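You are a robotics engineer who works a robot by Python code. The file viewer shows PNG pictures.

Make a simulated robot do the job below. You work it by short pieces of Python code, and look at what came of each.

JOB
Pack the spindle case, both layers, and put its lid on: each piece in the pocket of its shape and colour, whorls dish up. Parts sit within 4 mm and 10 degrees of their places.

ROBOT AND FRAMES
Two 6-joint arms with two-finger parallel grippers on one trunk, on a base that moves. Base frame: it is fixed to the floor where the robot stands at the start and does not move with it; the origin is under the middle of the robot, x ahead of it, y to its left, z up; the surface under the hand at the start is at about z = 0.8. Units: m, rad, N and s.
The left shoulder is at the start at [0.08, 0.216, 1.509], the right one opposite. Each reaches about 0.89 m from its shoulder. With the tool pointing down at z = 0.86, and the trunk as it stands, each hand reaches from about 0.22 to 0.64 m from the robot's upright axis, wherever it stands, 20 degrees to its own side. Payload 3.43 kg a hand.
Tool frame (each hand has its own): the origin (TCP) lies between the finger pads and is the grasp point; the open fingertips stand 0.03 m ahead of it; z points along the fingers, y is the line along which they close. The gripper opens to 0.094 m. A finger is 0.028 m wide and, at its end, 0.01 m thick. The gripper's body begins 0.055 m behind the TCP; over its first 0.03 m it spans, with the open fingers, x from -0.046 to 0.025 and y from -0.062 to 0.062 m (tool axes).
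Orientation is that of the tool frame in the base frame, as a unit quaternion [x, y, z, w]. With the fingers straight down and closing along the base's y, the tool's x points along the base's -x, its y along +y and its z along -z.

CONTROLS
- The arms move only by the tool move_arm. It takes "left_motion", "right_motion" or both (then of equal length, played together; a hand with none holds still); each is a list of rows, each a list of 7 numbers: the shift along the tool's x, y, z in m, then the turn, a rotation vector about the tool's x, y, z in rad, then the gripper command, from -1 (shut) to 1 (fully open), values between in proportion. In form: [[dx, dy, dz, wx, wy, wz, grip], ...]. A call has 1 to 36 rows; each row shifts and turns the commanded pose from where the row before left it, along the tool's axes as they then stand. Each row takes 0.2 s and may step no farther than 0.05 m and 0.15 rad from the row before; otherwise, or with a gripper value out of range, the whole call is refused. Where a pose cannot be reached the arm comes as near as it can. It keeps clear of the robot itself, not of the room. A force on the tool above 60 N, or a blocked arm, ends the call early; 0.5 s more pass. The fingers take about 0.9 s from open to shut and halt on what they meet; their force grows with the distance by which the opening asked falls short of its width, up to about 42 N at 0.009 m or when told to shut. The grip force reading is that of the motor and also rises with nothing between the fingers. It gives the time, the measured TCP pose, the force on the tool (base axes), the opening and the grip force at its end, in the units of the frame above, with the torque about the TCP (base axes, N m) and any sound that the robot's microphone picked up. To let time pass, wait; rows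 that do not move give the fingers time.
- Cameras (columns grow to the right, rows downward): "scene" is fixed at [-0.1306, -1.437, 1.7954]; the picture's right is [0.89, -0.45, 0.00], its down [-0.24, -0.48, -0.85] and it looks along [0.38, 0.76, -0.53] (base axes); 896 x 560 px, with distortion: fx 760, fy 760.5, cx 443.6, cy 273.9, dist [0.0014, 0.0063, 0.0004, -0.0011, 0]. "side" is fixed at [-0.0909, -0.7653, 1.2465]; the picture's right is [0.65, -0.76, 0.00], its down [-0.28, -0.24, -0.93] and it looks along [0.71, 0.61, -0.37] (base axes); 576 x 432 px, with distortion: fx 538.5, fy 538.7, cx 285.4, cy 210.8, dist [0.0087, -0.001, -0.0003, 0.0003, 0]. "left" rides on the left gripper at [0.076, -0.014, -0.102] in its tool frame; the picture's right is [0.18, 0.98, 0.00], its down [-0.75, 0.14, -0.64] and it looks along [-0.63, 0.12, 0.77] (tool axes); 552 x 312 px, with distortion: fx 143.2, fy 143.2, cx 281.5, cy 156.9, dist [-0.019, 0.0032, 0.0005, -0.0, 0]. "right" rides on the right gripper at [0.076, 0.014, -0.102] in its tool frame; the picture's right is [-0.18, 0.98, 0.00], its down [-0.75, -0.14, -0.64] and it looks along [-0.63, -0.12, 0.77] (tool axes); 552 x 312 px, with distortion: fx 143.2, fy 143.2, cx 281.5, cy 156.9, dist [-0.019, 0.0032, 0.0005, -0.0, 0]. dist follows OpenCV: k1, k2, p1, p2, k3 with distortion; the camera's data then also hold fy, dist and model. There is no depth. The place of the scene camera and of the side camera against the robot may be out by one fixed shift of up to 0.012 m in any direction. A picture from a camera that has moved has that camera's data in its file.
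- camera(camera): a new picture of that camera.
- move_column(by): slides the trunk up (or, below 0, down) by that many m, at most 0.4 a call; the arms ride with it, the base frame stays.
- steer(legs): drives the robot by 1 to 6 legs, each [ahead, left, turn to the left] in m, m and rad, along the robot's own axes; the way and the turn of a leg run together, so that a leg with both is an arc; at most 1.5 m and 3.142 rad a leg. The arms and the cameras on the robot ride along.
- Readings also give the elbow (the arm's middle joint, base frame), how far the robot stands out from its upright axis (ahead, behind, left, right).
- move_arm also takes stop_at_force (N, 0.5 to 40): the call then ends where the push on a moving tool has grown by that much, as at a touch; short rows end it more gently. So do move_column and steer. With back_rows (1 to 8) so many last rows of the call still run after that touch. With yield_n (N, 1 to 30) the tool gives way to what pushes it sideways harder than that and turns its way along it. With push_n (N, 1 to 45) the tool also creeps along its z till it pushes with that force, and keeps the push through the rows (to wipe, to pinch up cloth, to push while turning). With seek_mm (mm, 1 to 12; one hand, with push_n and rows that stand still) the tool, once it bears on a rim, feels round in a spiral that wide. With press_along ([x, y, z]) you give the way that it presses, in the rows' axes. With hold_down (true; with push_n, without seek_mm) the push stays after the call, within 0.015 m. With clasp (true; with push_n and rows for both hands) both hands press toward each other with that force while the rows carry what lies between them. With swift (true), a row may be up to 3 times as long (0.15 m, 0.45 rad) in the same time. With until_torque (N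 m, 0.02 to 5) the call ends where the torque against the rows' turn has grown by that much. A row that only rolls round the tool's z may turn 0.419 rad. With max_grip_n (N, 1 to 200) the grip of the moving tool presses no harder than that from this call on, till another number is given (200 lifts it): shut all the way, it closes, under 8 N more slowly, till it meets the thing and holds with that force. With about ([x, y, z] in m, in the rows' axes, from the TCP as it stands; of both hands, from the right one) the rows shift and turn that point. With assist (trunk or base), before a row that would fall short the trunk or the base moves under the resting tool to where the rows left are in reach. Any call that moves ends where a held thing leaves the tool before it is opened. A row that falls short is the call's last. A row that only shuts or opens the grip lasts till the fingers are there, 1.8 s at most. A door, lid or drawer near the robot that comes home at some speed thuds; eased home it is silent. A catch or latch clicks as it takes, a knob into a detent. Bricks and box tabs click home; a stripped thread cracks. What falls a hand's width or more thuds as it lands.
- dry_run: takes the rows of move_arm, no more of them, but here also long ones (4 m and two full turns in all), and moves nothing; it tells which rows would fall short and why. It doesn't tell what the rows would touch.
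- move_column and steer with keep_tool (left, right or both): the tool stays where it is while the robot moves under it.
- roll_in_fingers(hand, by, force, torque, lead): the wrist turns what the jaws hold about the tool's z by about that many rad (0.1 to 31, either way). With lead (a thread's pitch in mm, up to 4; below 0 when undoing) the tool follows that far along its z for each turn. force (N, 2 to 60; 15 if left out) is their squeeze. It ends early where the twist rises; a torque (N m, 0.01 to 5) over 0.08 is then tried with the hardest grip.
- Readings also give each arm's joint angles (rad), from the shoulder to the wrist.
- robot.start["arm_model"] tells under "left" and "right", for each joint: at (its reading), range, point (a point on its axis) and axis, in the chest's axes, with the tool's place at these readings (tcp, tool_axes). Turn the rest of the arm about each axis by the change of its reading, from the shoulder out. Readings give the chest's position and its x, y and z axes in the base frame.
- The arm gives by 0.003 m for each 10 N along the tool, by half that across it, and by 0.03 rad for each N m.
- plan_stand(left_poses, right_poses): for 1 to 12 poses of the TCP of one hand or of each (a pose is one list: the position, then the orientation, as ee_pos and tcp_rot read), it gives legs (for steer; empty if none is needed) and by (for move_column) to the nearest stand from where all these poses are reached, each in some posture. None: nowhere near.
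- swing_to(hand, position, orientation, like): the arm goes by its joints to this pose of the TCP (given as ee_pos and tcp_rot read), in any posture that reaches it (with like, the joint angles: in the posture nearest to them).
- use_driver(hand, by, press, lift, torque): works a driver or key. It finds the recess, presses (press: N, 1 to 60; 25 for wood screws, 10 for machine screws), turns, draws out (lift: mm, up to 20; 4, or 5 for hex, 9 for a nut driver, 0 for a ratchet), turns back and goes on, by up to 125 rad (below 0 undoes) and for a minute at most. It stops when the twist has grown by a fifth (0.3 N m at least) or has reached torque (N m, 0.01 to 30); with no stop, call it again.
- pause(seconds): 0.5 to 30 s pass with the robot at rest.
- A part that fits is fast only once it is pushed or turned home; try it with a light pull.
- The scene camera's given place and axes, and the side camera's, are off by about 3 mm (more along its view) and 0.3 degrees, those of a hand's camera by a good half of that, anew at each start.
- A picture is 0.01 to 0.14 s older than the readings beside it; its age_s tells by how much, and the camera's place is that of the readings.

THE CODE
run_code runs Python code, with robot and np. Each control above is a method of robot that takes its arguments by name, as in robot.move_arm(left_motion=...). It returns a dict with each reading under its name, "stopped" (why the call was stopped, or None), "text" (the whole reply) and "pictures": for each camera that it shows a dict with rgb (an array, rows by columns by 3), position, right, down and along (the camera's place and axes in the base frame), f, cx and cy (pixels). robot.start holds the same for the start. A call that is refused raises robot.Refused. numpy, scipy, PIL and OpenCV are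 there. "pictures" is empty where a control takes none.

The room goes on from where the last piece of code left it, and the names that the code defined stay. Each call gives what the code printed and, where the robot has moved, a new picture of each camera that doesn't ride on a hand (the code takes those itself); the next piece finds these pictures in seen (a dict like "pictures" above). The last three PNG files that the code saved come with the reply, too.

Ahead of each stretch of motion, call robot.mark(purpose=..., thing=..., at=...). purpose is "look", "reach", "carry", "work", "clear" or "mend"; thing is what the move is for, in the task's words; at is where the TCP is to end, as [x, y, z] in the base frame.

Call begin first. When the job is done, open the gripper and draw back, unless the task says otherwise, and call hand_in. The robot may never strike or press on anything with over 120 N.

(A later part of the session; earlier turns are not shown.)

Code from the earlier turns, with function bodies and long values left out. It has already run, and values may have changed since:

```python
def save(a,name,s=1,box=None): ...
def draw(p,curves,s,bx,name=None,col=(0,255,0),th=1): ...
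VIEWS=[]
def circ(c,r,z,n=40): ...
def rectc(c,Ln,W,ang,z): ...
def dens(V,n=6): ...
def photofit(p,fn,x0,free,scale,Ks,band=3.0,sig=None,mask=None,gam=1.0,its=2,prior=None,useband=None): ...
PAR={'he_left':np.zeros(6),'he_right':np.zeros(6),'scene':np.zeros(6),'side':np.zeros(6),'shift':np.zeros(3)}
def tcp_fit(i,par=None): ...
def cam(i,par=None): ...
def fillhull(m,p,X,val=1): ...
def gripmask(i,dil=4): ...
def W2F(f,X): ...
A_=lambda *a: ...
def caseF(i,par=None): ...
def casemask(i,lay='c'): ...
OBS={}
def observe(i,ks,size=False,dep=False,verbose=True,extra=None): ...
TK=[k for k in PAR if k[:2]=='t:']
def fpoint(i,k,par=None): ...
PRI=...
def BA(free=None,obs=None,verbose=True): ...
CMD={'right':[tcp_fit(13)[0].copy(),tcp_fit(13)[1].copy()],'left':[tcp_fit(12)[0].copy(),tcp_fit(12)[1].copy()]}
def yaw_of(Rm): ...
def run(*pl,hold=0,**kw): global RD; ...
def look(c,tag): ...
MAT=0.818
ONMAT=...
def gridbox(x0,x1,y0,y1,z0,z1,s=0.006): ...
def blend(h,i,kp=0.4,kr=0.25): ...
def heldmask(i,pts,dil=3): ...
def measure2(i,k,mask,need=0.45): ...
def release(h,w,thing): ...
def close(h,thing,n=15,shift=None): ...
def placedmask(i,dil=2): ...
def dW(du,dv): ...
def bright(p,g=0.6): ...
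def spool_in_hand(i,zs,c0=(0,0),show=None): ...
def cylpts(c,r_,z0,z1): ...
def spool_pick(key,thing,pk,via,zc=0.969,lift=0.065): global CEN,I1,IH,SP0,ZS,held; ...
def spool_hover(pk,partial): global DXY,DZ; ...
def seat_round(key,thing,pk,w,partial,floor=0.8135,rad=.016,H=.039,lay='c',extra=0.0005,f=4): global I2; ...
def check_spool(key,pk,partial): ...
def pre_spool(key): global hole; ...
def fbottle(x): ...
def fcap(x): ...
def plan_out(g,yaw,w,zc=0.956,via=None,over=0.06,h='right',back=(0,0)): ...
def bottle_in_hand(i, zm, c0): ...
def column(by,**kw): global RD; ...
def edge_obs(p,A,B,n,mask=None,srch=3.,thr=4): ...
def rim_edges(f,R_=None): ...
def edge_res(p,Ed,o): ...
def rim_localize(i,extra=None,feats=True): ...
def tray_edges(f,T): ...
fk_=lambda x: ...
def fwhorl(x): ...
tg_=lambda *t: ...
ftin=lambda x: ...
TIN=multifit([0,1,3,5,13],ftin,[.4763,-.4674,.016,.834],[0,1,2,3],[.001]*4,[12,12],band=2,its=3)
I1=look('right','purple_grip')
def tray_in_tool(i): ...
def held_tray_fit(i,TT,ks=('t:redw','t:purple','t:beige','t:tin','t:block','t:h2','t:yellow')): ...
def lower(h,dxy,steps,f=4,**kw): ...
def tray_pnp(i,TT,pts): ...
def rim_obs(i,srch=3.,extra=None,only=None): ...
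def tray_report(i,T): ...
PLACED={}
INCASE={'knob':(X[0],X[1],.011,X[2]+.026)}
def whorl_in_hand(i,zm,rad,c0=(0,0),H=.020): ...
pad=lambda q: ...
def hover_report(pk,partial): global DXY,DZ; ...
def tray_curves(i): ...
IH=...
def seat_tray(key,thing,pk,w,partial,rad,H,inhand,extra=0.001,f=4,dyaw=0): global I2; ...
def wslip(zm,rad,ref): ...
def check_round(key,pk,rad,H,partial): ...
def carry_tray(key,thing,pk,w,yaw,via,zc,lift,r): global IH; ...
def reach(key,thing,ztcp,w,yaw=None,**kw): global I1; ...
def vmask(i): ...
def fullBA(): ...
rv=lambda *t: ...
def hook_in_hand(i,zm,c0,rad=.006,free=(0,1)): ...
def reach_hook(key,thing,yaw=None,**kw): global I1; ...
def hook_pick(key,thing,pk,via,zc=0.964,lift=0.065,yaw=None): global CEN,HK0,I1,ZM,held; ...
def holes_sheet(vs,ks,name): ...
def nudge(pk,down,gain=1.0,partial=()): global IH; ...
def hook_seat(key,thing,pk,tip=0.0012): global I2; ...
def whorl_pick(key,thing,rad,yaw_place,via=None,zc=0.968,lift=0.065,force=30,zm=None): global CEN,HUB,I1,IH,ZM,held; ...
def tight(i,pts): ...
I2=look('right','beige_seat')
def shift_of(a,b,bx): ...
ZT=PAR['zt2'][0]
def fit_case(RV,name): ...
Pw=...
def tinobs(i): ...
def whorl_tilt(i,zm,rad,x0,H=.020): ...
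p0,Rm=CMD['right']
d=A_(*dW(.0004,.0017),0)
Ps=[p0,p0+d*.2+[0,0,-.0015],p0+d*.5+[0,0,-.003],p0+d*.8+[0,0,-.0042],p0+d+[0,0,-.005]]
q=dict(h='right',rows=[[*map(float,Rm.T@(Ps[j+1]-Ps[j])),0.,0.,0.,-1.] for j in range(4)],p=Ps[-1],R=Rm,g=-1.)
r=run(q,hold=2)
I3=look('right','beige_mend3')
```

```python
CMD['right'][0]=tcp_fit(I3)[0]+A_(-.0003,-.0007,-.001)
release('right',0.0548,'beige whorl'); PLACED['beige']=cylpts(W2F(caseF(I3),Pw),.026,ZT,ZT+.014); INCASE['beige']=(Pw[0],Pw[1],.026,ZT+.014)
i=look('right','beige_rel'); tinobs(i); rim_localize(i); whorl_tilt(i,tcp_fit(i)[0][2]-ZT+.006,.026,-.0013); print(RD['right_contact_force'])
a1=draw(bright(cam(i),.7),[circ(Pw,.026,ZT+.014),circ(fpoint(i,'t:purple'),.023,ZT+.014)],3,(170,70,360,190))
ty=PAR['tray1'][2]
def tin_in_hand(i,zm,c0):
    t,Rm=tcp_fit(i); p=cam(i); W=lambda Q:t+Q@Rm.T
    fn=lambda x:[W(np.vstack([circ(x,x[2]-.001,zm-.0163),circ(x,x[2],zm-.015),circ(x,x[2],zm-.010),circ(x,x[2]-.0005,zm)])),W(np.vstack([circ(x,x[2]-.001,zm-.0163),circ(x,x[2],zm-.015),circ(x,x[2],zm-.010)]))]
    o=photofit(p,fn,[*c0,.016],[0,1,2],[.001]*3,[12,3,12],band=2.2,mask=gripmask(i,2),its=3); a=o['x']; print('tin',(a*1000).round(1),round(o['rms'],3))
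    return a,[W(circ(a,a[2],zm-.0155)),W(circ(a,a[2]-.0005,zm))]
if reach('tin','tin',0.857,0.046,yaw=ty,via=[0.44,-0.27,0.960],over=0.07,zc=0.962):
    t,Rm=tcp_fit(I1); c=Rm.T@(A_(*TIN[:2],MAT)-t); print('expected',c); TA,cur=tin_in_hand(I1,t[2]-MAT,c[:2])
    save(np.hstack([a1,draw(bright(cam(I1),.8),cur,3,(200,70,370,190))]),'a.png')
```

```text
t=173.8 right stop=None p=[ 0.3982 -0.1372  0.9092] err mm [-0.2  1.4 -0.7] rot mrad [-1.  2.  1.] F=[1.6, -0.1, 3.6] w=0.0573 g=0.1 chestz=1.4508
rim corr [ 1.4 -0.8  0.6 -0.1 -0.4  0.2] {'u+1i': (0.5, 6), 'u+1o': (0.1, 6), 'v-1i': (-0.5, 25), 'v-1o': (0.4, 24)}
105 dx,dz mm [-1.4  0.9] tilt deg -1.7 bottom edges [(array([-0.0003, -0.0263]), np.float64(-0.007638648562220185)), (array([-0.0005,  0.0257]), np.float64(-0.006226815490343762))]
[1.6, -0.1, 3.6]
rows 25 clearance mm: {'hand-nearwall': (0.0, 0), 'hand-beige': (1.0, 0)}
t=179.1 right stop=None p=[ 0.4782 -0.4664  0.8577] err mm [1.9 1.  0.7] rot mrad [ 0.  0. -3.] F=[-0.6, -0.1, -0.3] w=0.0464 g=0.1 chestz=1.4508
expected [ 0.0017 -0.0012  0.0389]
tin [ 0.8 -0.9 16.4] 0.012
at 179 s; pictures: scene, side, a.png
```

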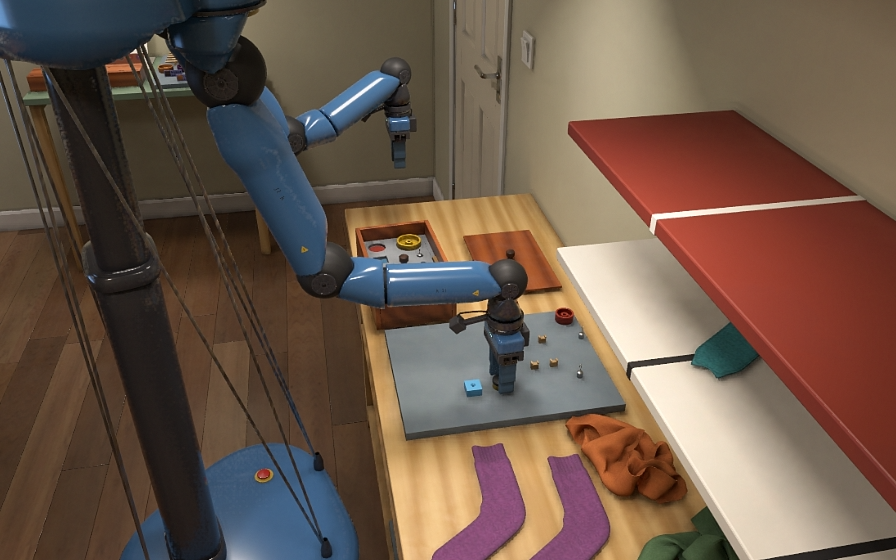

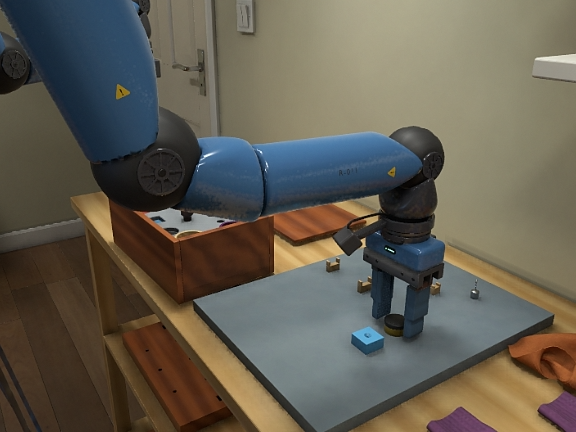

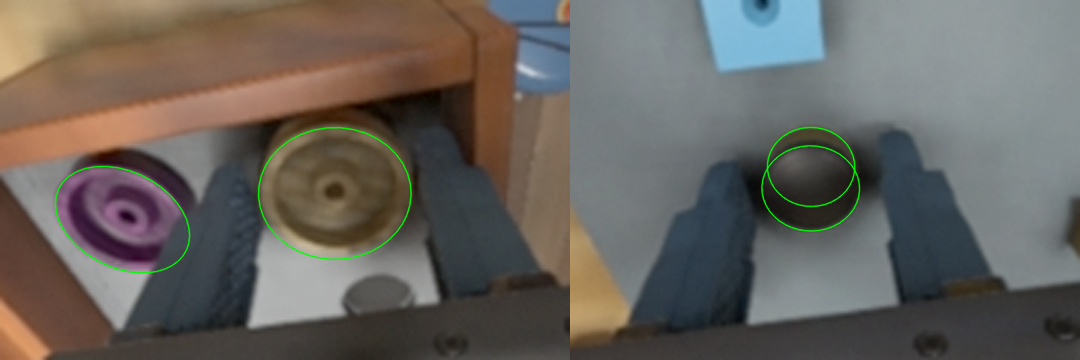

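```python
isd2=look('side','tin_pre'); print([shift_of(VIEWS[85]['rgb'],VIEWS[isd2]['rgb'],bx) for bx in((160,270,195,308),(260,250,282,282))])
def localize(i,extra,ks=None,partial=()):
    PAR.setdefault('v%d'%i,np.zeros(6)); PRI['v%d'%i]=(np.zeros(6),A_(.003,.003,.0005,.001,.001,.002))
    observe(i,ks or TK,extra=extra)
    m=gripmask(i,2)|extra|casemask(i,'t')
    for k in partial:
        if (i,k) not in OBS: measure2(i,k,m)
    if any(k[0]==i for k in OBS): BA(free=['v%d'%i],obs=[k for k in OBS if k[0]==i])
    print('corr mm',(PAR['v%d'%i]*1000).round(1),'tcp',tcp_fit(i)[0])
z0=tcp_fit(I1)[0][2]; r=close('right','tin',30); I1=look('right','tin_grip'); blend('right',I1,.4,.15)
ZM=(2*tcp_fit(I1)[0][2]+z0)/3-MAT+.0005; a,cur=tin_in_hand(I1,ZM,(TA[0],0)); CEN=A_(a[0],0,ZM); held=cylpts(CEN,.016,ZM-.016,ZM)
if carry_tray('tin','tin','tin',.032,ty,[0.45,-0.27,0.964],0.964,0.065,r):
    hover_report('tin',['t:block','t:redw']); a2,cur=tin_in_hand(IH,ZM,CEN[:2])
    draw(bright(cam(IH),.7),tray_curves(IH)+cur[1:],3,(130,20,450,190),'a.png')
```

```text
[array([-0.14,  0.4 ], dtype=float32), array([-0.41,  0.42], dtype=float32)]
t=181.0 right stop=None p=[ 0.4783 -0.466   0.8578] err mm [1.4 1.1 0.8] rot mrad [ 0.  2. -2.] F=[-0.4, -0.1, 1.0] w=0.0315 g=25.1 chestz=1.4508
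tin [ 1.  -0.3 16.4] 0.013
rows 15 clearance mm: {'held-insert': (6.0, 14)}
t=184.4 right stop=None p=[ 0.4072 -0.0709  0.918 ] err mm [-0.  -1.   0.3] rot mrad [ 0.  2. -3.] F=[0.1, -0.6, -0.5] w=0.0315 g=25.8 chestz=1.4508
109 t:redw d [0.8 0.5] size [20.7  6.5] rms 0.034 fr 0.94
109 t:block d [0. 0.] size [32.   6.5] rms 0.040 fr 0.90
view 109 right n 2 rms px 0.23 []
corr mm [-0.2 -0.2 -0.2 -0.2  0.1  0.6] tcp [ 0.4069 -0.0704  0.9181]
to go [0.0003 0.0005] down 0.012882977982348387
tin [ 0.9 -0.2 16.4] 0.011
at 184 s; pictures: scene, side, a.png
```

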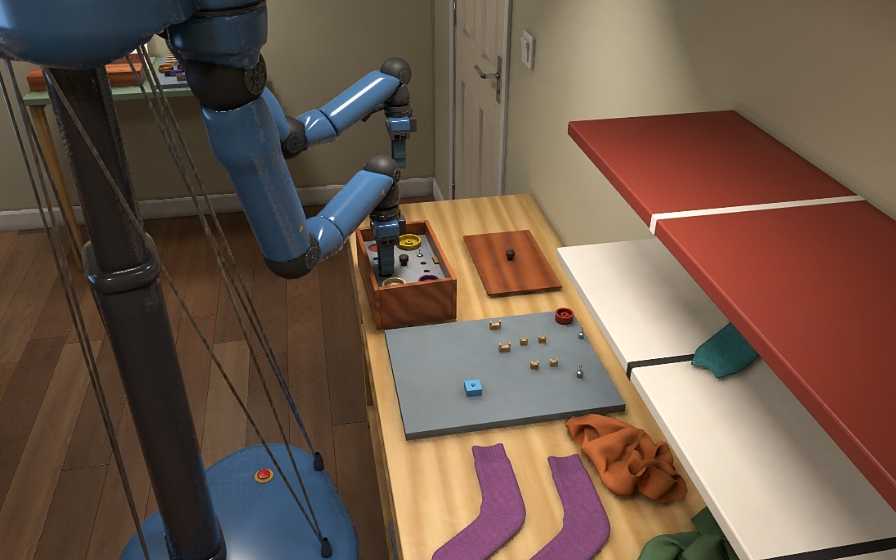

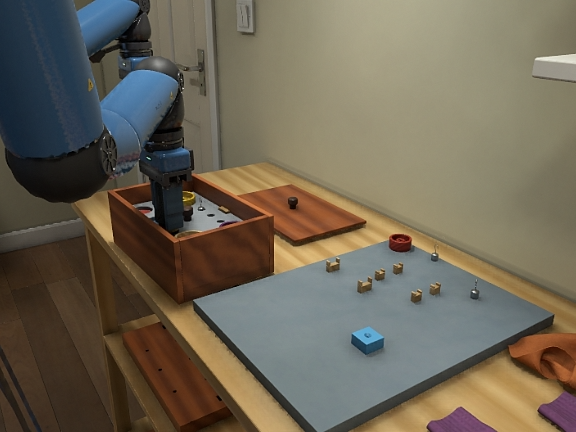

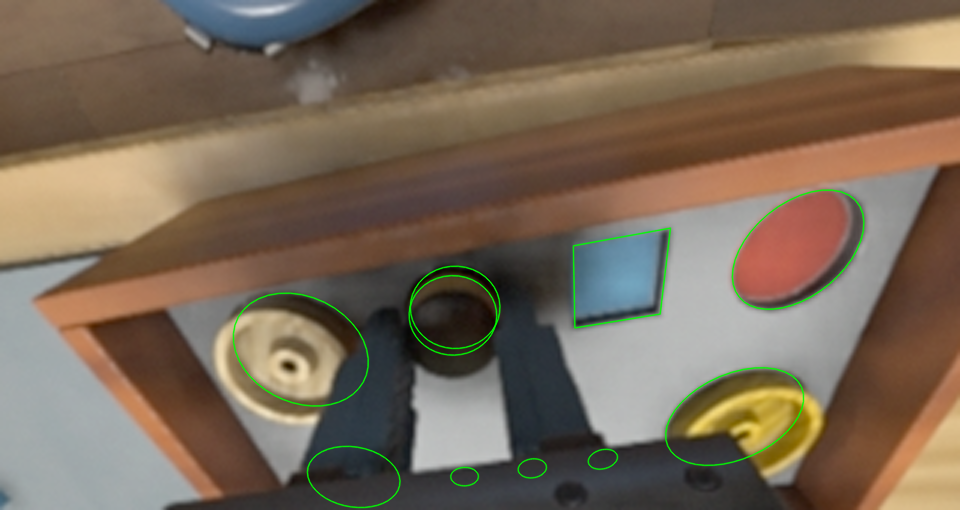

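```python
done=seat_tray('tin','tin','tin',0.039,['t:block','t:redw'],.016,.0163,lambda i:tin_in_hand(i,ZM,CEN[:2])[0][0]-a2[0],extra=-0.0003,f=3.5); print(done)
def block_in_hand(i,zm,c0,ang=0):
    t,Rm=tcp_fit(i); p=cam(i); W=lambda Q:t+Q@Rm.T
    def fn(x): q=dens(rectc(x,x[2],x[3],x[4],zm-.016)); return [W(np.vstack([q,q+[0,0,.016]])),W(q)]
    m=np.zeros((312,552),np.uint8); fillhull(m,p,W(circ(c0,.008,zm-.016)))
    o=photofit(p,fn,[*c0,.0297,.0297,ang],[0,1,2,3,4],[.001]*4+[1],[12,3,3],band=2.2,mask=gripmask(i,2)|(m>0),its=3); a=o['x']; print('block',(a[:4]*1000).round(1),a[4].round(1),round(o['rms'],3))
    return a,[fn(a)[1],W(dens(rectc(a,.03,.03,a[4],zm)))]
if done:
    i=look('right','tin_rel'); localize(i,heldmask(i,held,2)|placedmask(i),partial=['t:block','t:redw']); a1=draw(bright(cam(i),.6),[circ(fpoint(i,'t:tin'),.016,ZT+.0095)],4,(220,80,350,180))
    if reach('block','blue block',0.857,0.044,yaw=-17,via=[0.42,-0.27,0.955],over=0.06,zc=0.958):
        t,Rm=tcp_fit(I1); c=Rm.T@(A_(*ONMAT['block'][:2],MAT)-t); print('expected',c); BA_,cur=block_in_hand(I1,t[2]-MAT,c[:2])
        save(np.hstack([a1,draw(bright(cam(I1),.8),cur,4,(220,80,350,180))]),'a.png')
```

```text
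t=186.7 right stop=stopped in row 7 (right hand): the force on the tool changed by as much as was asked; the commanded pose now lies on the row's line, as far along as the tool got p=[ 0.4078 -0.07    0.9056] err mm [ 0.2 -0.5  0.3] rot mrad [ 0.  2. -3.] F=[0.6, 0.7, 1.2] w=0.0315 g=24.7 chestz=1.4508
110 t:redw d [ 0.4 -0.7] size [20.7  6.5] rms 0.030 fr 0.89
110 t:block d [-0.3 -0.7] size [32.   6.5] rms 0.043 fr 0.82
view 110 right n 2 rms px 0.24 []
corr mm [-0.3  0.7  0.  -0.   0.   0.3] tcp [ 0.4071 -0.0691  0.9053]
bottom under tray top 0.006448169787733438 off [-0.0004  0.0008]
tin [ 1.8 -0.2 17.1] 0.015
slip 0.0008103133454509823
t=187.5 right stop=None p=[ 0.4079 -0.0699  0.9053] err mm [ 0.8 -0.8  0. ] rot mrad [-0. -0. -3.] F=[0.3, 0.0, 0.2] w=0.0388 g=0.0 chestz=1.4508
True
111 t:redw d [ 0.5 -0.6] size [20.7  6.5] rms 0.029 fr 0.89
111 t:block d [-0.2 -0.6] size [32.   6.5] rms 0.038 fr 0.73
view 111 right n 2 rms px 0.26 []
corr mm [-0.4  0.7  0.  -0.   0.   0.3] tcp [ 0.4072 -0.0691  0.9049]
rows 15 clearance mm: {'hand-insert': (5.2, 0), 'hand-block': (1.0, 14), 'hand-tin': (2.7, 0)}
t=191.1 right stop=None p=[ 0.4222 -0.4574  0.8576] err mm [ 0.5 -0.4  0.6] rot mrad [-2. -2.  6.] F=[-0.5, -0.3, -0.7] w=0.0438 g=0.1 chestz=1.4508
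expected [-0.      0.0001  0.039 ]
block [ 0.9  0.  29.  29.6] -0.1 0.025
at 191 s; pictures: scene, side, a.png
```

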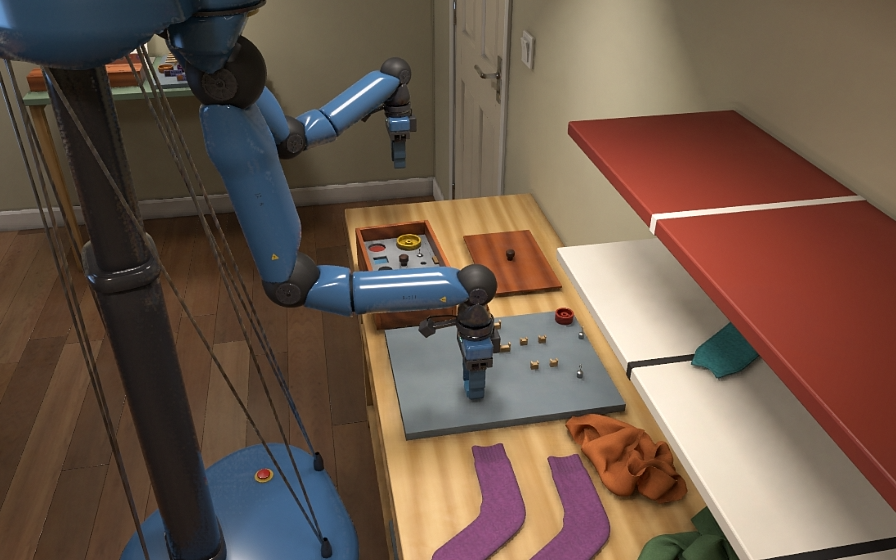

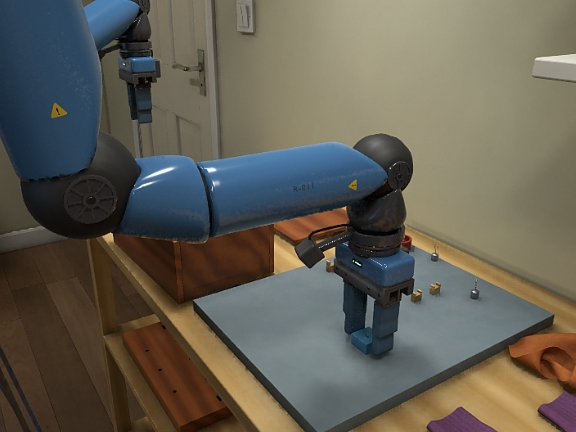

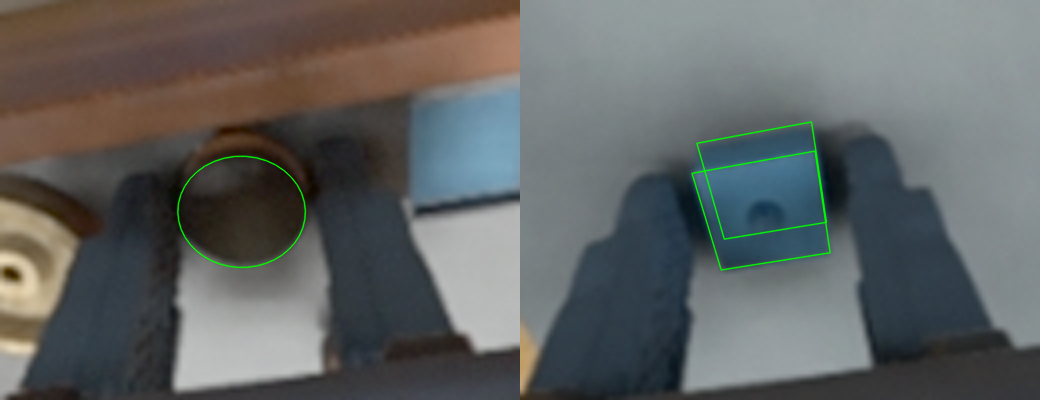

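```python
z0=tcp_fit(I1)[0][2]; r=close('right','blue block',30); I1=look('right','block_grip'); blend('right',I1,.4,.15)
ZM=(2*tcp_fit(I1)[0][2]+z0)/3-MAT+.0003; a,cur=block_in_hand(I1,ZM,(BA_[0],0)); CEN=A_(a[0]-.0002,0,ZM); held=gridbox(CEN[0]-.015,CEN[0]+.015,-.015,.015,ZM-.016,ZM)
if carry_tray('block','blue block','block',.030,ty,[0.43,-0.27,0.962],0.964,0.065,r):
    hover_report('block',['t:redw']); a2,cur=block_in_hand(IH,ZM,CEN[:2]); print('yaw',yaw_of(tcp_fit(IH)[1])-PAR['tray1'][2])
    draw(bright(cam(IH),.7),tray_curves(IH)+[circ(fpoint(IH,'t:tin'),.016,ZT+.0098)]+cur[1:],4,(160,50,420,190),'a.png')
```

```text
t=192.1 right stop=None p=[ 0.4207 -0.4568  0.8567] err mm [-1.   0.2 -0.3] rot mrad [-1.  0.  5.] F=[-0.5, -0.2, 0.9] w=0.0293 g=27.4 chestz=1.4508
block [ 0.7  3.  28.7 35.7] 0.8 0.015
rows 16 clearance mm: {'held-insert': (6.0, 15)}
t=195.7 right stop=None p=[ 0.421  -0.0111  0.9183] err mm [1.2 0.  0.8] rot mrad [-4. -2.  1.] F=[-0.5, -0.2, -0.3] w=0.0293 g=27.8 chestz=1.4508
114 t:redw d [ 0.1 -0.6] size [20.7  6.5] rms 0.030 fr 0.84
view 114 right n 1 rms px 0.01 []
corr mm [-0.1  0.6  0.   0.   0.   0. ] tcp [ 0.4209 -0.0104  0.9184]
to go [-0.001  -0.0009] down 0.01339776588744046
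block [ 0.9  0.5 29.  28. ] 0.2 0.013
yaw 0.09799318935969836
at 196 s; pictures: scene, side, a.png
```

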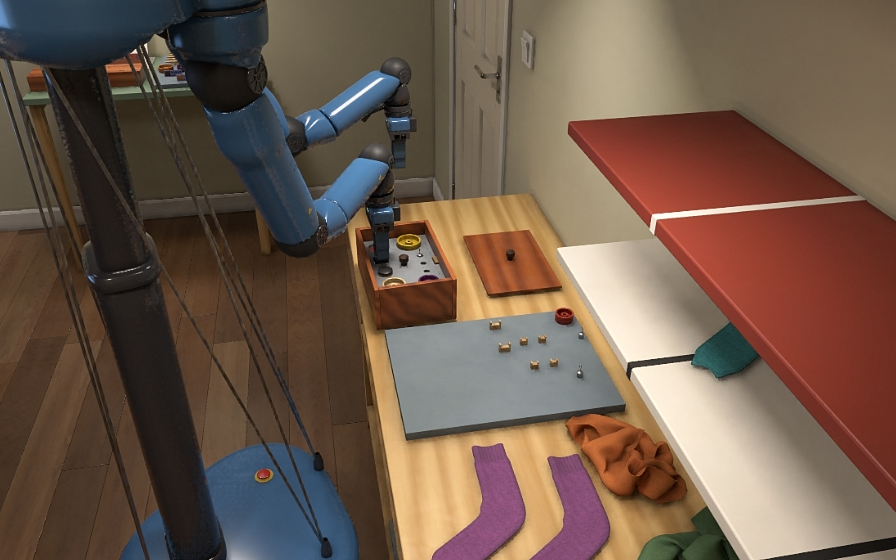

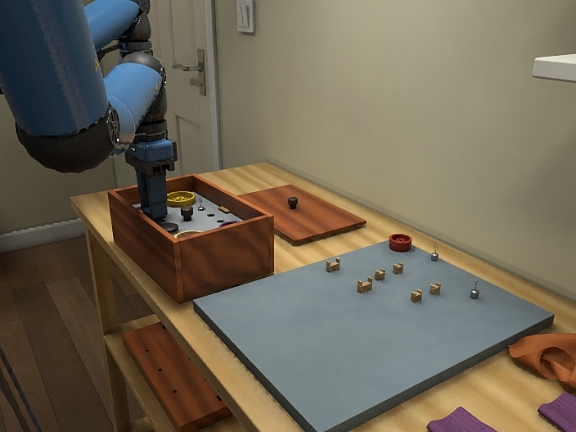

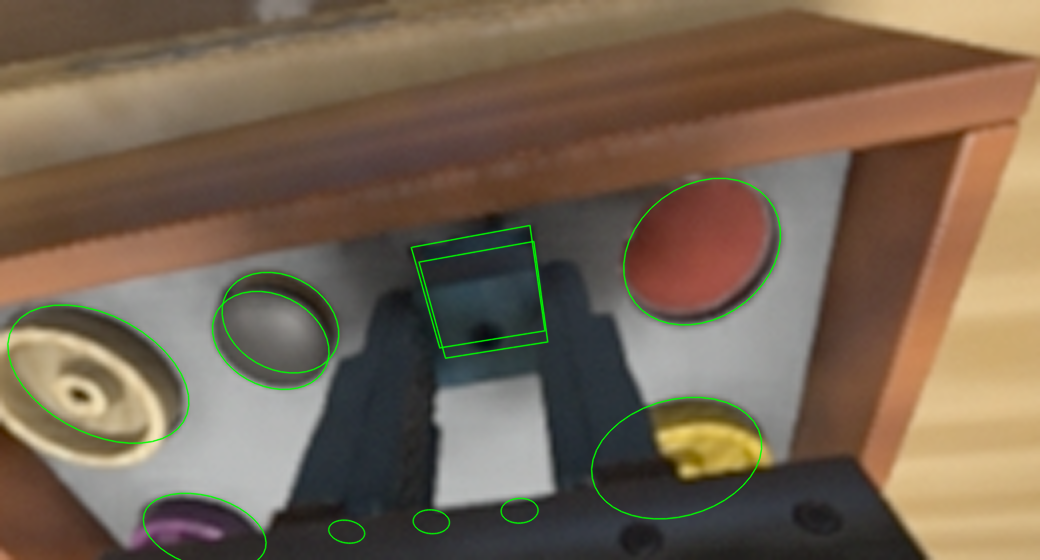

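```python
import inspect
res=seat_tray('block','blue block','block',0.037,['t:redw'],.015,.016,lambda i:block_in_hand(i,ZM,CEN[:2])[0][0]-a2[0],extra=-0.0003,f=3.5)
print(res)
i3=look('right','block_rel')
save(np.hstack([draw(bright(cam(j),.8),[],5,(215,70,345,190)) for j in (I2,i3)]),'a.png')
```

```text
t=197.1 right stop=stopped in row 5 (right hand): the force on the tool changed by as much as was asked; the commanded pose now lies on the row's line, as far along as the tool got p=[ 0.4207 -0.0131  0.9131] err mm [ 1.7 -1.4  8.4] rot mrad [-6. -1.  1.] F=[-0.4, -0.7, 0.5] w=0.0293 g=27.5 chestz=1.4508
115 t:redw d [-0.2 -1. ] size [20.7  6.5] rms 0.035 fr 0.82
view 115 right n 1 rms px 0.02 []
corr mm [ 0.2  1.   0.   0.  -0.   0. ] tcp [ 0.4204 -0.0114  0.9132]
bottom under tray top -0.0016882787217632478 off [ 0.0007 -0.0003]
block [ 0.8  0.  28.8 26.2] 0.3 0.014
slip -0.00013883366971446692
False
at 197 s; pictures: scene, side, a.png
```

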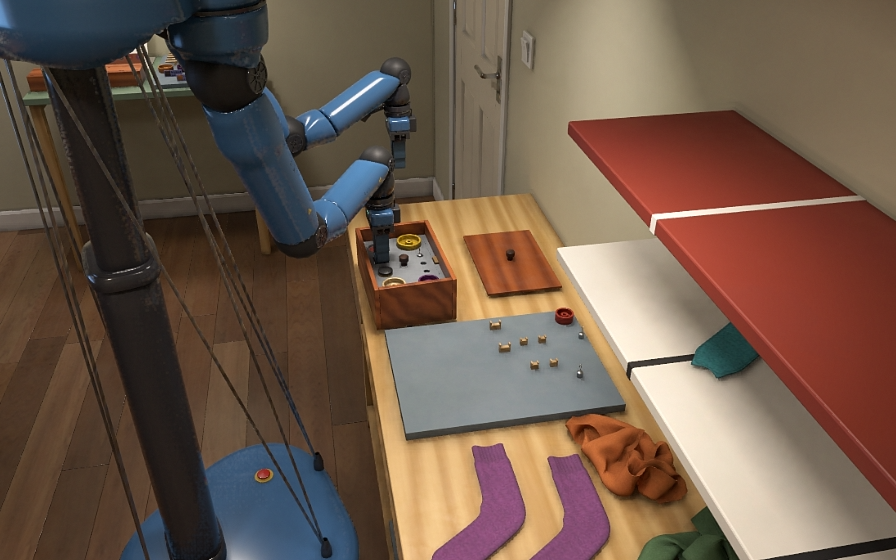

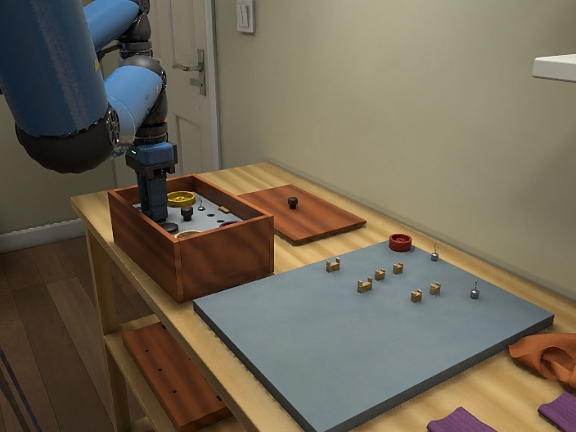

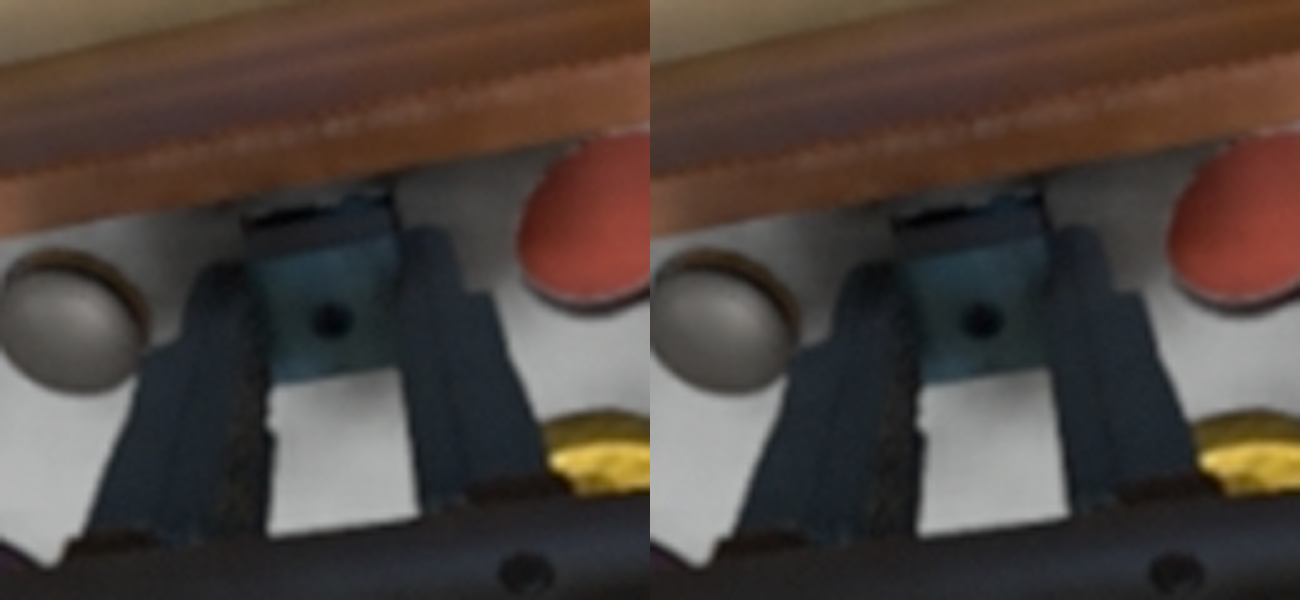

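```python
print(RD['text'])
print(PAR['t:block'] if 't:block' in PAR else [k for k in PAR if 'block' in k])
print([ (k,PAR[k]) for k in PAR if 'block' in k])
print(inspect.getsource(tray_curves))
print([k for k in OBS if k[0] in (IH,I2)])
print([(k,OBS[k]) for k in OBS if k[1]=='t:block'])
a,cur=block_in_hand(I2,ZM,CEN[:2])
save(np.hstack([draw(bright(cam(I2),.6),q,10,(250,95,315,155)) for q in ([],tray_curves(I2)+cur)]),'a.png')
a_,cur_=block_in_hand(IH,ZM,CEN[:2])
save(np.hstack([draw(bright(cam(IH),.6),q,10,(250,95,315,155)) for q in ([],tray_curves(IH)+cur_)]),'b.png')
```

```text
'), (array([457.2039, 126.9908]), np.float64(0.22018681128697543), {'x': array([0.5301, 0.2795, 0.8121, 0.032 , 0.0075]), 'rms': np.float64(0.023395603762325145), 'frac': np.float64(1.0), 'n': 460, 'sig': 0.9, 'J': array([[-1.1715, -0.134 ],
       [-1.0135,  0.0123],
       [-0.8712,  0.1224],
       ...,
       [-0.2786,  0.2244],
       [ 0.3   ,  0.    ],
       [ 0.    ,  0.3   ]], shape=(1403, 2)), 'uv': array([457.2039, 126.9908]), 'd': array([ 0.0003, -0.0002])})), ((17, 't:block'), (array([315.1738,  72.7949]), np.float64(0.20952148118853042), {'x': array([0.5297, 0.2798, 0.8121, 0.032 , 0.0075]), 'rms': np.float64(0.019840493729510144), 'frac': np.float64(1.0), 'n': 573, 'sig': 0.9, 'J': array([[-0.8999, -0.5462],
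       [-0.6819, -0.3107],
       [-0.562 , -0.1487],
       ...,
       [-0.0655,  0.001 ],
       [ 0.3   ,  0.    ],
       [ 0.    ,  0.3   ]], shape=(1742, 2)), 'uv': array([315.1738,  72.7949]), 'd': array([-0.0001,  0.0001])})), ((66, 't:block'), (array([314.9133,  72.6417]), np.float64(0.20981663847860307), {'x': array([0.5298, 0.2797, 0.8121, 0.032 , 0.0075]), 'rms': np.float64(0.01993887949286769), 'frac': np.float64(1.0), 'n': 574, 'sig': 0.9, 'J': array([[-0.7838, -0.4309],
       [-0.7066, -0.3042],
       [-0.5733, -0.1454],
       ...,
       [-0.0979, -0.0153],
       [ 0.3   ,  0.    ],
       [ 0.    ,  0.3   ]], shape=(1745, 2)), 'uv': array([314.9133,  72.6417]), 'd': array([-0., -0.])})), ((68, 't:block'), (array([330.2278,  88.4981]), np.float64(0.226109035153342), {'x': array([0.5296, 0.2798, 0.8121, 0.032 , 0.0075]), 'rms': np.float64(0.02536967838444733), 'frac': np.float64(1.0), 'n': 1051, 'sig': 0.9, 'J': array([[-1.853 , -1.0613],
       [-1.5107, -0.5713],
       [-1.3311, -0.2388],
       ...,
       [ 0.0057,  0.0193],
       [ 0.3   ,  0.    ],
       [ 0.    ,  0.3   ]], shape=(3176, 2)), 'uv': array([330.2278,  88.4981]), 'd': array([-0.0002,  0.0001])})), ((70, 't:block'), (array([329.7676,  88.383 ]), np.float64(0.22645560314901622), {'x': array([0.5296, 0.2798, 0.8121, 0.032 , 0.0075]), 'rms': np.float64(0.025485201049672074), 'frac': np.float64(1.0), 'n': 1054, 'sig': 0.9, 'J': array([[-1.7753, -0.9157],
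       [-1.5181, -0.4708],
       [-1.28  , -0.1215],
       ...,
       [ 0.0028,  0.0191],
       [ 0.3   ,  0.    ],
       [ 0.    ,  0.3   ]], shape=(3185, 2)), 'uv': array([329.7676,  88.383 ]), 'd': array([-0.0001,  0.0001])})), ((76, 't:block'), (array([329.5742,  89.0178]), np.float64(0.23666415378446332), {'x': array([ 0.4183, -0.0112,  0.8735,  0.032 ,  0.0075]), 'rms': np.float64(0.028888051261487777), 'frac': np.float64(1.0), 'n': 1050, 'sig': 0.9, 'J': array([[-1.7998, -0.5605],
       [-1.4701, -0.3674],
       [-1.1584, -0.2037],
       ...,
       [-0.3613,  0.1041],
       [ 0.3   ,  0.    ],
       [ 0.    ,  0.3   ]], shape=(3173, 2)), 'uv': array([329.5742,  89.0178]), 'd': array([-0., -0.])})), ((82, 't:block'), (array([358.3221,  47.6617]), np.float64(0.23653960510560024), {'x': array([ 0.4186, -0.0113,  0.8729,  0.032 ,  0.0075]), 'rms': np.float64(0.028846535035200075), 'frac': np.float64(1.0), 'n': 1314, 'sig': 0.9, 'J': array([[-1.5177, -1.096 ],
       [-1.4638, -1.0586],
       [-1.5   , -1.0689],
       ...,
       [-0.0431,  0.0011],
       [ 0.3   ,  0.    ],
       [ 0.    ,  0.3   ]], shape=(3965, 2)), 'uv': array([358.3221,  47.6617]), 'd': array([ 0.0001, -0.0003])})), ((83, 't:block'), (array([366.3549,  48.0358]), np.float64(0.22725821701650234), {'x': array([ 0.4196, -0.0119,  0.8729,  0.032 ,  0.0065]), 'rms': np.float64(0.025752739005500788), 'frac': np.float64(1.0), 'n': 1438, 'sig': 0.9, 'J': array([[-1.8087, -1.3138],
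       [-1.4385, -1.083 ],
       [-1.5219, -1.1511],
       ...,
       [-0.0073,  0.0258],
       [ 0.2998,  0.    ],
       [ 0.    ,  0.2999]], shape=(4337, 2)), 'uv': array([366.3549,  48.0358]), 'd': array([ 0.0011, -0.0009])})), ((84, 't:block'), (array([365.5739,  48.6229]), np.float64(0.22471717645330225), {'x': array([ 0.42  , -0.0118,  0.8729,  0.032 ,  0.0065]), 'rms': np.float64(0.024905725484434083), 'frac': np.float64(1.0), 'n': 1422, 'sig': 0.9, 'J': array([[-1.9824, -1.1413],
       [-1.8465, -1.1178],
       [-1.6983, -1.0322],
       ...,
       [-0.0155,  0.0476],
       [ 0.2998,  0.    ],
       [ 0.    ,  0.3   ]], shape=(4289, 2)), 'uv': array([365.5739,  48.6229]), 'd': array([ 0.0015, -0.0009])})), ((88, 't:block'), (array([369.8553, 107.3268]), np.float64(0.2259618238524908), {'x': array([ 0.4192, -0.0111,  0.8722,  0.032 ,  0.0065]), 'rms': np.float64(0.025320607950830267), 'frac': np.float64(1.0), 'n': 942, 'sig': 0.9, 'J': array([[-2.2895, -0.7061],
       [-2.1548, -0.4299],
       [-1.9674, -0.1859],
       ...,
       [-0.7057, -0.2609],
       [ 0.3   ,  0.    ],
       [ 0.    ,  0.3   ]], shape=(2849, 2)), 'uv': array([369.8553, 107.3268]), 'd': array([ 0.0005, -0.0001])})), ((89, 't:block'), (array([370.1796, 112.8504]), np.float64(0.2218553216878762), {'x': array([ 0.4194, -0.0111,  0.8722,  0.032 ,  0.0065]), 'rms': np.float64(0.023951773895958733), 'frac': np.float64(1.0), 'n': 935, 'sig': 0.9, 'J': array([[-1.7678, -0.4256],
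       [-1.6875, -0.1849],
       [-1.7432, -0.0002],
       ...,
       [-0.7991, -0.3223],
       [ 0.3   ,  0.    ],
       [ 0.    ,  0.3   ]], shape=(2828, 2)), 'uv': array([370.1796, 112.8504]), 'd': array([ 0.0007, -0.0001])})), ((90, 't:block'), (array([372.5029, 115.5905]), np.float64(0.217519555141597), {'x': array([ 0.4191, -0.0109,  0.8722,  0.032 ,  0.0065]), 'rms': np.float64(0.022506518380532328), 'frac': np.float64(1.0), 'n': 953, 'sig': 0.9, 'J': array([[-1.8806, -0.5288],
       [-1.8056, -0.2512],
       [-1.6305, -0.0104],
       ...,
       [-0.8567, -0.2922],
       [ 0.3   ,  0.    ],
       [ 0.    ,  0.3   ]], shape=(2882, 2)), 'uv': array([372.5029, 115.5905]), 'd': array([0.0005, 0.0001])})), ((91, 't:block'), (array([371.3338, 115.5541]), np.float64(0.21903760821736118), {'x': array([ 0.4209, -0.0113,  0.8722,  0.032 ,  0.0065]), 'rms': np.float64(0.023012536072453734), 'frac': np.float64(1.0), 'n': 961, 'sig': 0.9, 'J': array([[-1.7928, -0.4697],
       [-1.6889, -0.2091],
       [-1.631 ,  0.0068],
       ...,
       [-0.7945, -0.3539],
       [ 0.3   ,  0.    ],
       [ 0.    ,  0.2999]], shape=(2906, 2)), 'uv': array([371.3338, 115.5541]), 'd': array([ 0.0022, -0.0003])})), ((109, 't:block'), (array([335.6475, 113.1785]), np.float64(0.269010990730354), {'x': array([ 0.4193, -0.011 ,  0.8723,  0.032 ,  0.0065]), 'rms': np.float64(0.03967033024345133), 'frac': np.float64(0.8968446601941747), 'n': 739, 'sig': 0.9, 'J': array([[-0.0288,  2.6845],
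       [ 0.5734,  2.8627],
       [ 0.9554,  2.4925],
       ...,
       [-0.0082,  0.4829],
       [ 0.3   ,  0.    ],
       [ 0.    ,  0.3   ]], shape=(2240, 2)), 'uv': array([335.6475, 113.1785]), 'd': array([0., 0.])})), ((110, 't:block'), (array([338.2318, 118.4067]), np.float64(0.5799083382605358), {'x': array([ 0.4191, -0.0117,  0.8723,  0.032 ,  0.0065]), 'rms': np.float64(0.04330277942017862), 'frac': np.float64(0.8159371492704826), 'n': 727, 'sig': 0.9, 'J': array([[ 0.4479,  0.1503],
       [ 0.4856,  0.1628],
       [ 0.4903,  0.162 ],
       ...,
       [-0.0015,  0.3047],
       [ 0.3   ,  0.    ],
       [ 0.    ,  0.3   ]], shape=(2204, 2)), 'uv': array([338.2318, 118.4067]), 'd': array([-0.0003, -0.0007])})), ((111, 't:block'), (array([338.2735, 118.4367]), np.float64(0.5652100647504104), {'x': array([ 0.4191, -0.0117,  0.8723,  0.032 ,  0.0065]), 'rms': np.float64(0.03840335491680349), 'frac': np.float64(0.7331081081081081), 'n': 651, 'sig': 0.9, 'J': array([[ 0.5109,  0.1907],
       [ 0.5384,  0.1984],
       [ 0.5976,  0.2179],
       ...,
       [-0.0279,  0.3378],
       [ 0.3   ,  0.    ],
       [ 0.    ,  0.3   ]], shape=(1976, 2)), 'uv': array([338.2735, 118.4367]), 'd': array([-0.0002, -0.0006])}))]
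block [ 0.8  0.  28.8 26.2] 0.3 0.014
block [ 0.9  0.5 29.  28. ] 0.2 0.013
at 197 s; pictures: a.png, b.png
```

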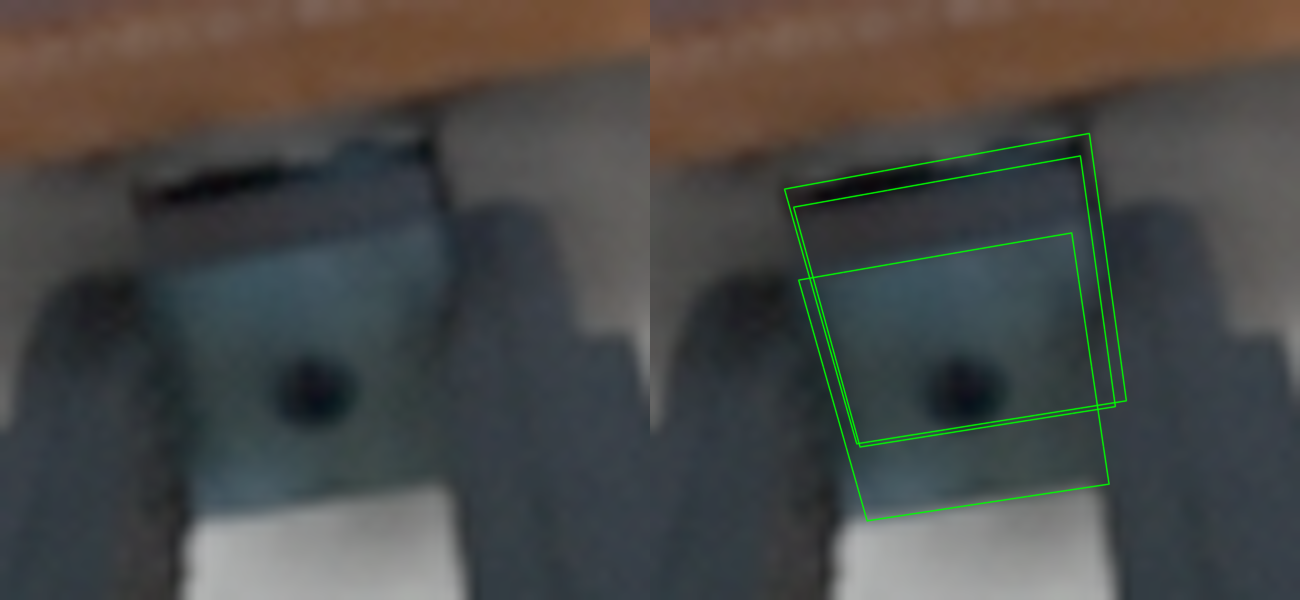

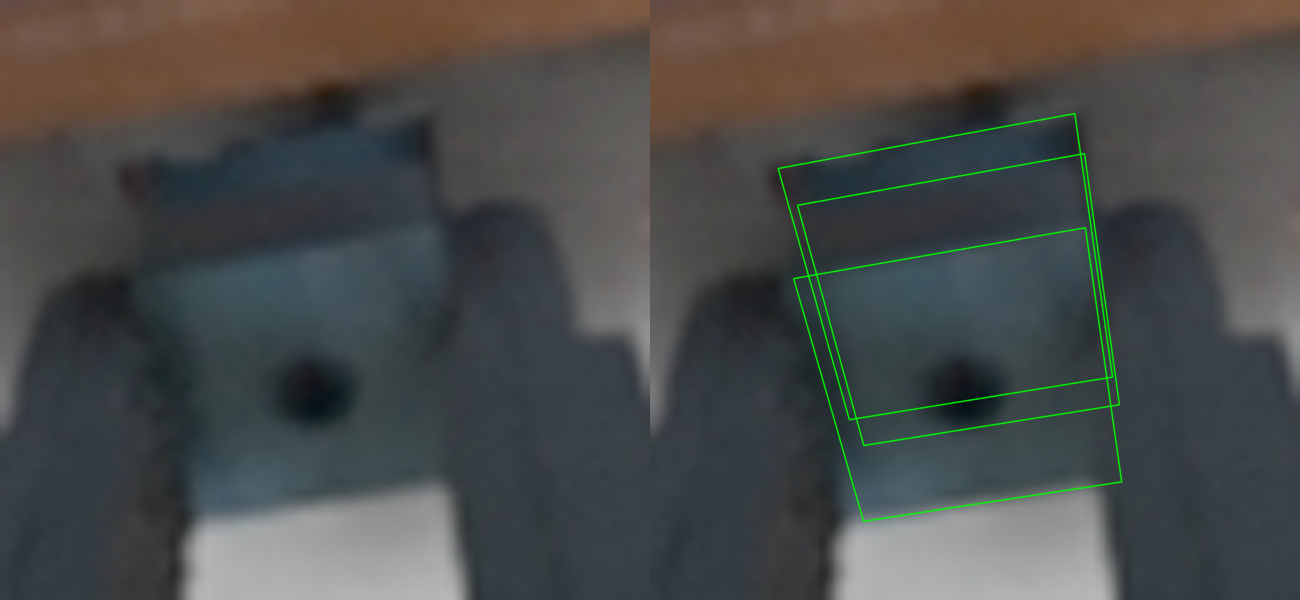

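```python
print(dW(-0.001,0.0003))
r=lower('right',dW(-0.0010,0.0004)[:2],[0.0003,0.0007,0.0012,0.0015,0.002,0.002],f=3.5)
I2=look('right','block_seat2'); localize(I2,heldmask(I2,held,2)|placedmask(I2),ks=TK,partial=['t:redw'])
t,Rm=tcp_fit(I2); X=t+Rm@CEN; Pw=fpoint(I2,'t:block'); print('bottom under tray top',ZT-X[2],'off',W2F(caseF(I2),X)-W2F(caseF(I2),Pw))
a,cur=block_in_hand(I2,ZM,CEN[:2])
save(np.hstack([draw(bright(cam(I2),.6),q,10,(250,95,315,155)) for q in ([],tray_curves(I2)+cur)]),'a.png')
```

```text
[-0.0009  0.0005]
t=198.6 right stop=None p=[ 0.4193 -0.011   0.9054] err mm [-0.2 -0.2 -0.1] rot mrad [-4. -1.  1.] F=[0.2, -0.2, -0.5] w=0.0293 g=27.6 chestz=1.4508
117 t:redw d [0.1 0.5] size [20.7  6.5] rms 0.035 fr 0.73
view 117 right n 1 rms px 0.01 []
corr mm [-0.1 -0.4 -0.  -0.   0.  -0. ] tcp [ 0.4191 -0.0107  0.9059]
bottom under tray top 0.005628392697117346 off [-0.0007  0.0001]
block [ 1.5  4.9 30.1 33.3] 0.0 0.018
at 199 s; pictures: scene, side, a.png
```

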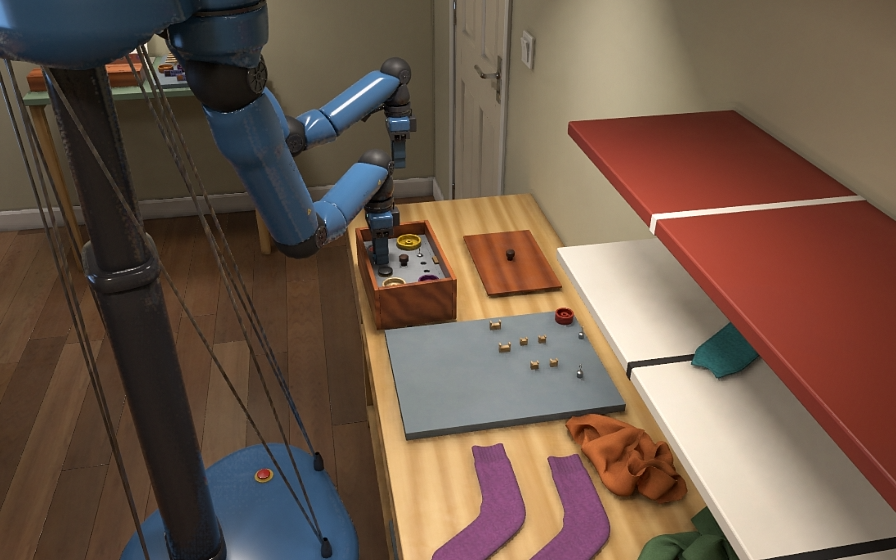

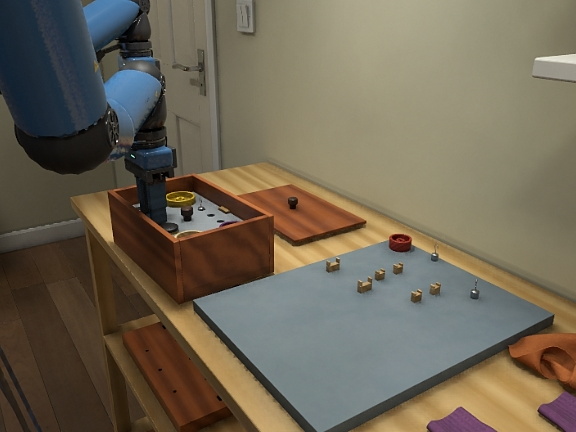

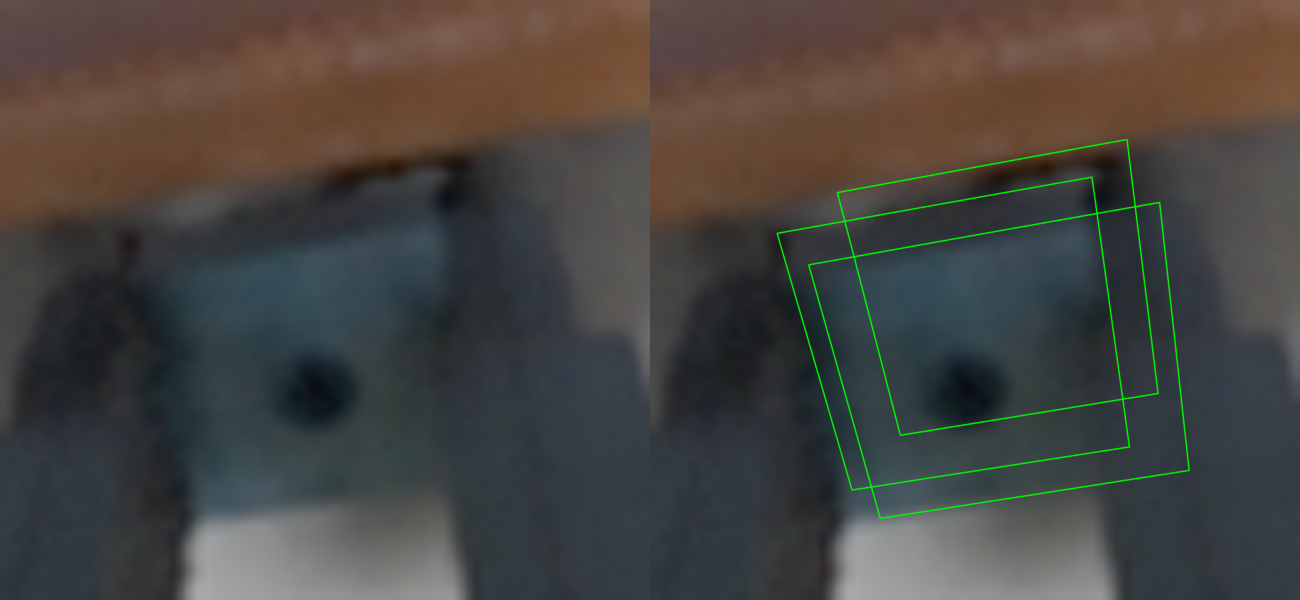

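```python
blend('right',I2,.3,.2)
release('right',0.037,'blue block'); PLACED['block']=cylpts(W2F(caseF(I2),Pw),.019,ZT,ZT+.0095); INCASE['block']=(Pw[0],Pw[1],.019,ZT+.0095)
i3=look('right','block_rel')
save(np.hstack([draw(bright(cam(j),.6),[],10,(250,95,315,155)) for j in (I2,i3)]),'a.png')
print({k:v for k,v in RD.items() if k not in('text','pictures')})
print({k:fpoint(I2,'t:'+k) for k in('h2','h3','redw')})
```

```text
t=199.4 right stop=None p=[ 0.419  -0.0126  0.9055] err mm [-0.4 -1.8 -0.1] rot mrad [-3. -1.  0.] F=[-0.7, -0.1, -0.6] w=0.0376 g=0.1 chestz=1.4508
{'stopped': None, 'time_s': 199.4, 'left_ee_pos': [0.5727, 0.2217, 1.0238], 'left_tcp_rot': [0.139, 0.99, 0.001, -0.002], 'left_contact_force': [0.6, 0.8, 0.0], 'left_mean force': [0.23, 0.15, 0.1], 'left_torque': [-0.03, 0.03, 0.01], 'left_width': 0.0364, 'left_grip_force': 0.1, 'left_joint angles': [0.206, 0.471, 0.0, 1.484, -0.005, -1.955, -0.485], 'left_elbow': [0.2694, 0.1579, 1.1453], 'right_ee_pos': [0.419, -0.0126, 0.9055], 'right_tcp_rot': [0.108, 0.994, -0.002, 0.001], 'right_contact_force': [-0.7, -0.1, -0.6], 'right_mean force': [0.06, -0.22, 0.41], 'right_torque': [0.01, 0.01, 0.0], 'right_width': 0.0376, 'right_grip_force': 0.1, 'right_joint angles': [-0.726, 0.283, 0.0, 1.396, -0.003, -1.681, 0.941], 'right_elbow': [0.179, -0.2252, 1.114], "right joints allow a turn about the tool's z of": [1.92, -3.84], 'trunk travel left (down, up)': [-0.782, 0.058], 'robot x, y, heading': [-0.0036, -0.101, 0.002], 'stands out': [0.624, 0.336, 0.373, 0.347], 'chest position': [-0.0042, -0.0978, 1.4508], 'chest axes': [[1.0, 0.0004, -0.0002], [-0.0004, 1.0, -0.0001], [0.0002, 0.0001, 1.0]]}
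{'h2': array([ 0.5019, -0.0685,  0.8723]), 'h3': array([ 0.494 , -0.1023,  0.8723]), 'redw': array([0.4335, 0.0476, 0.8723])}
at 199 s; pictures: scene, side, a.png
```

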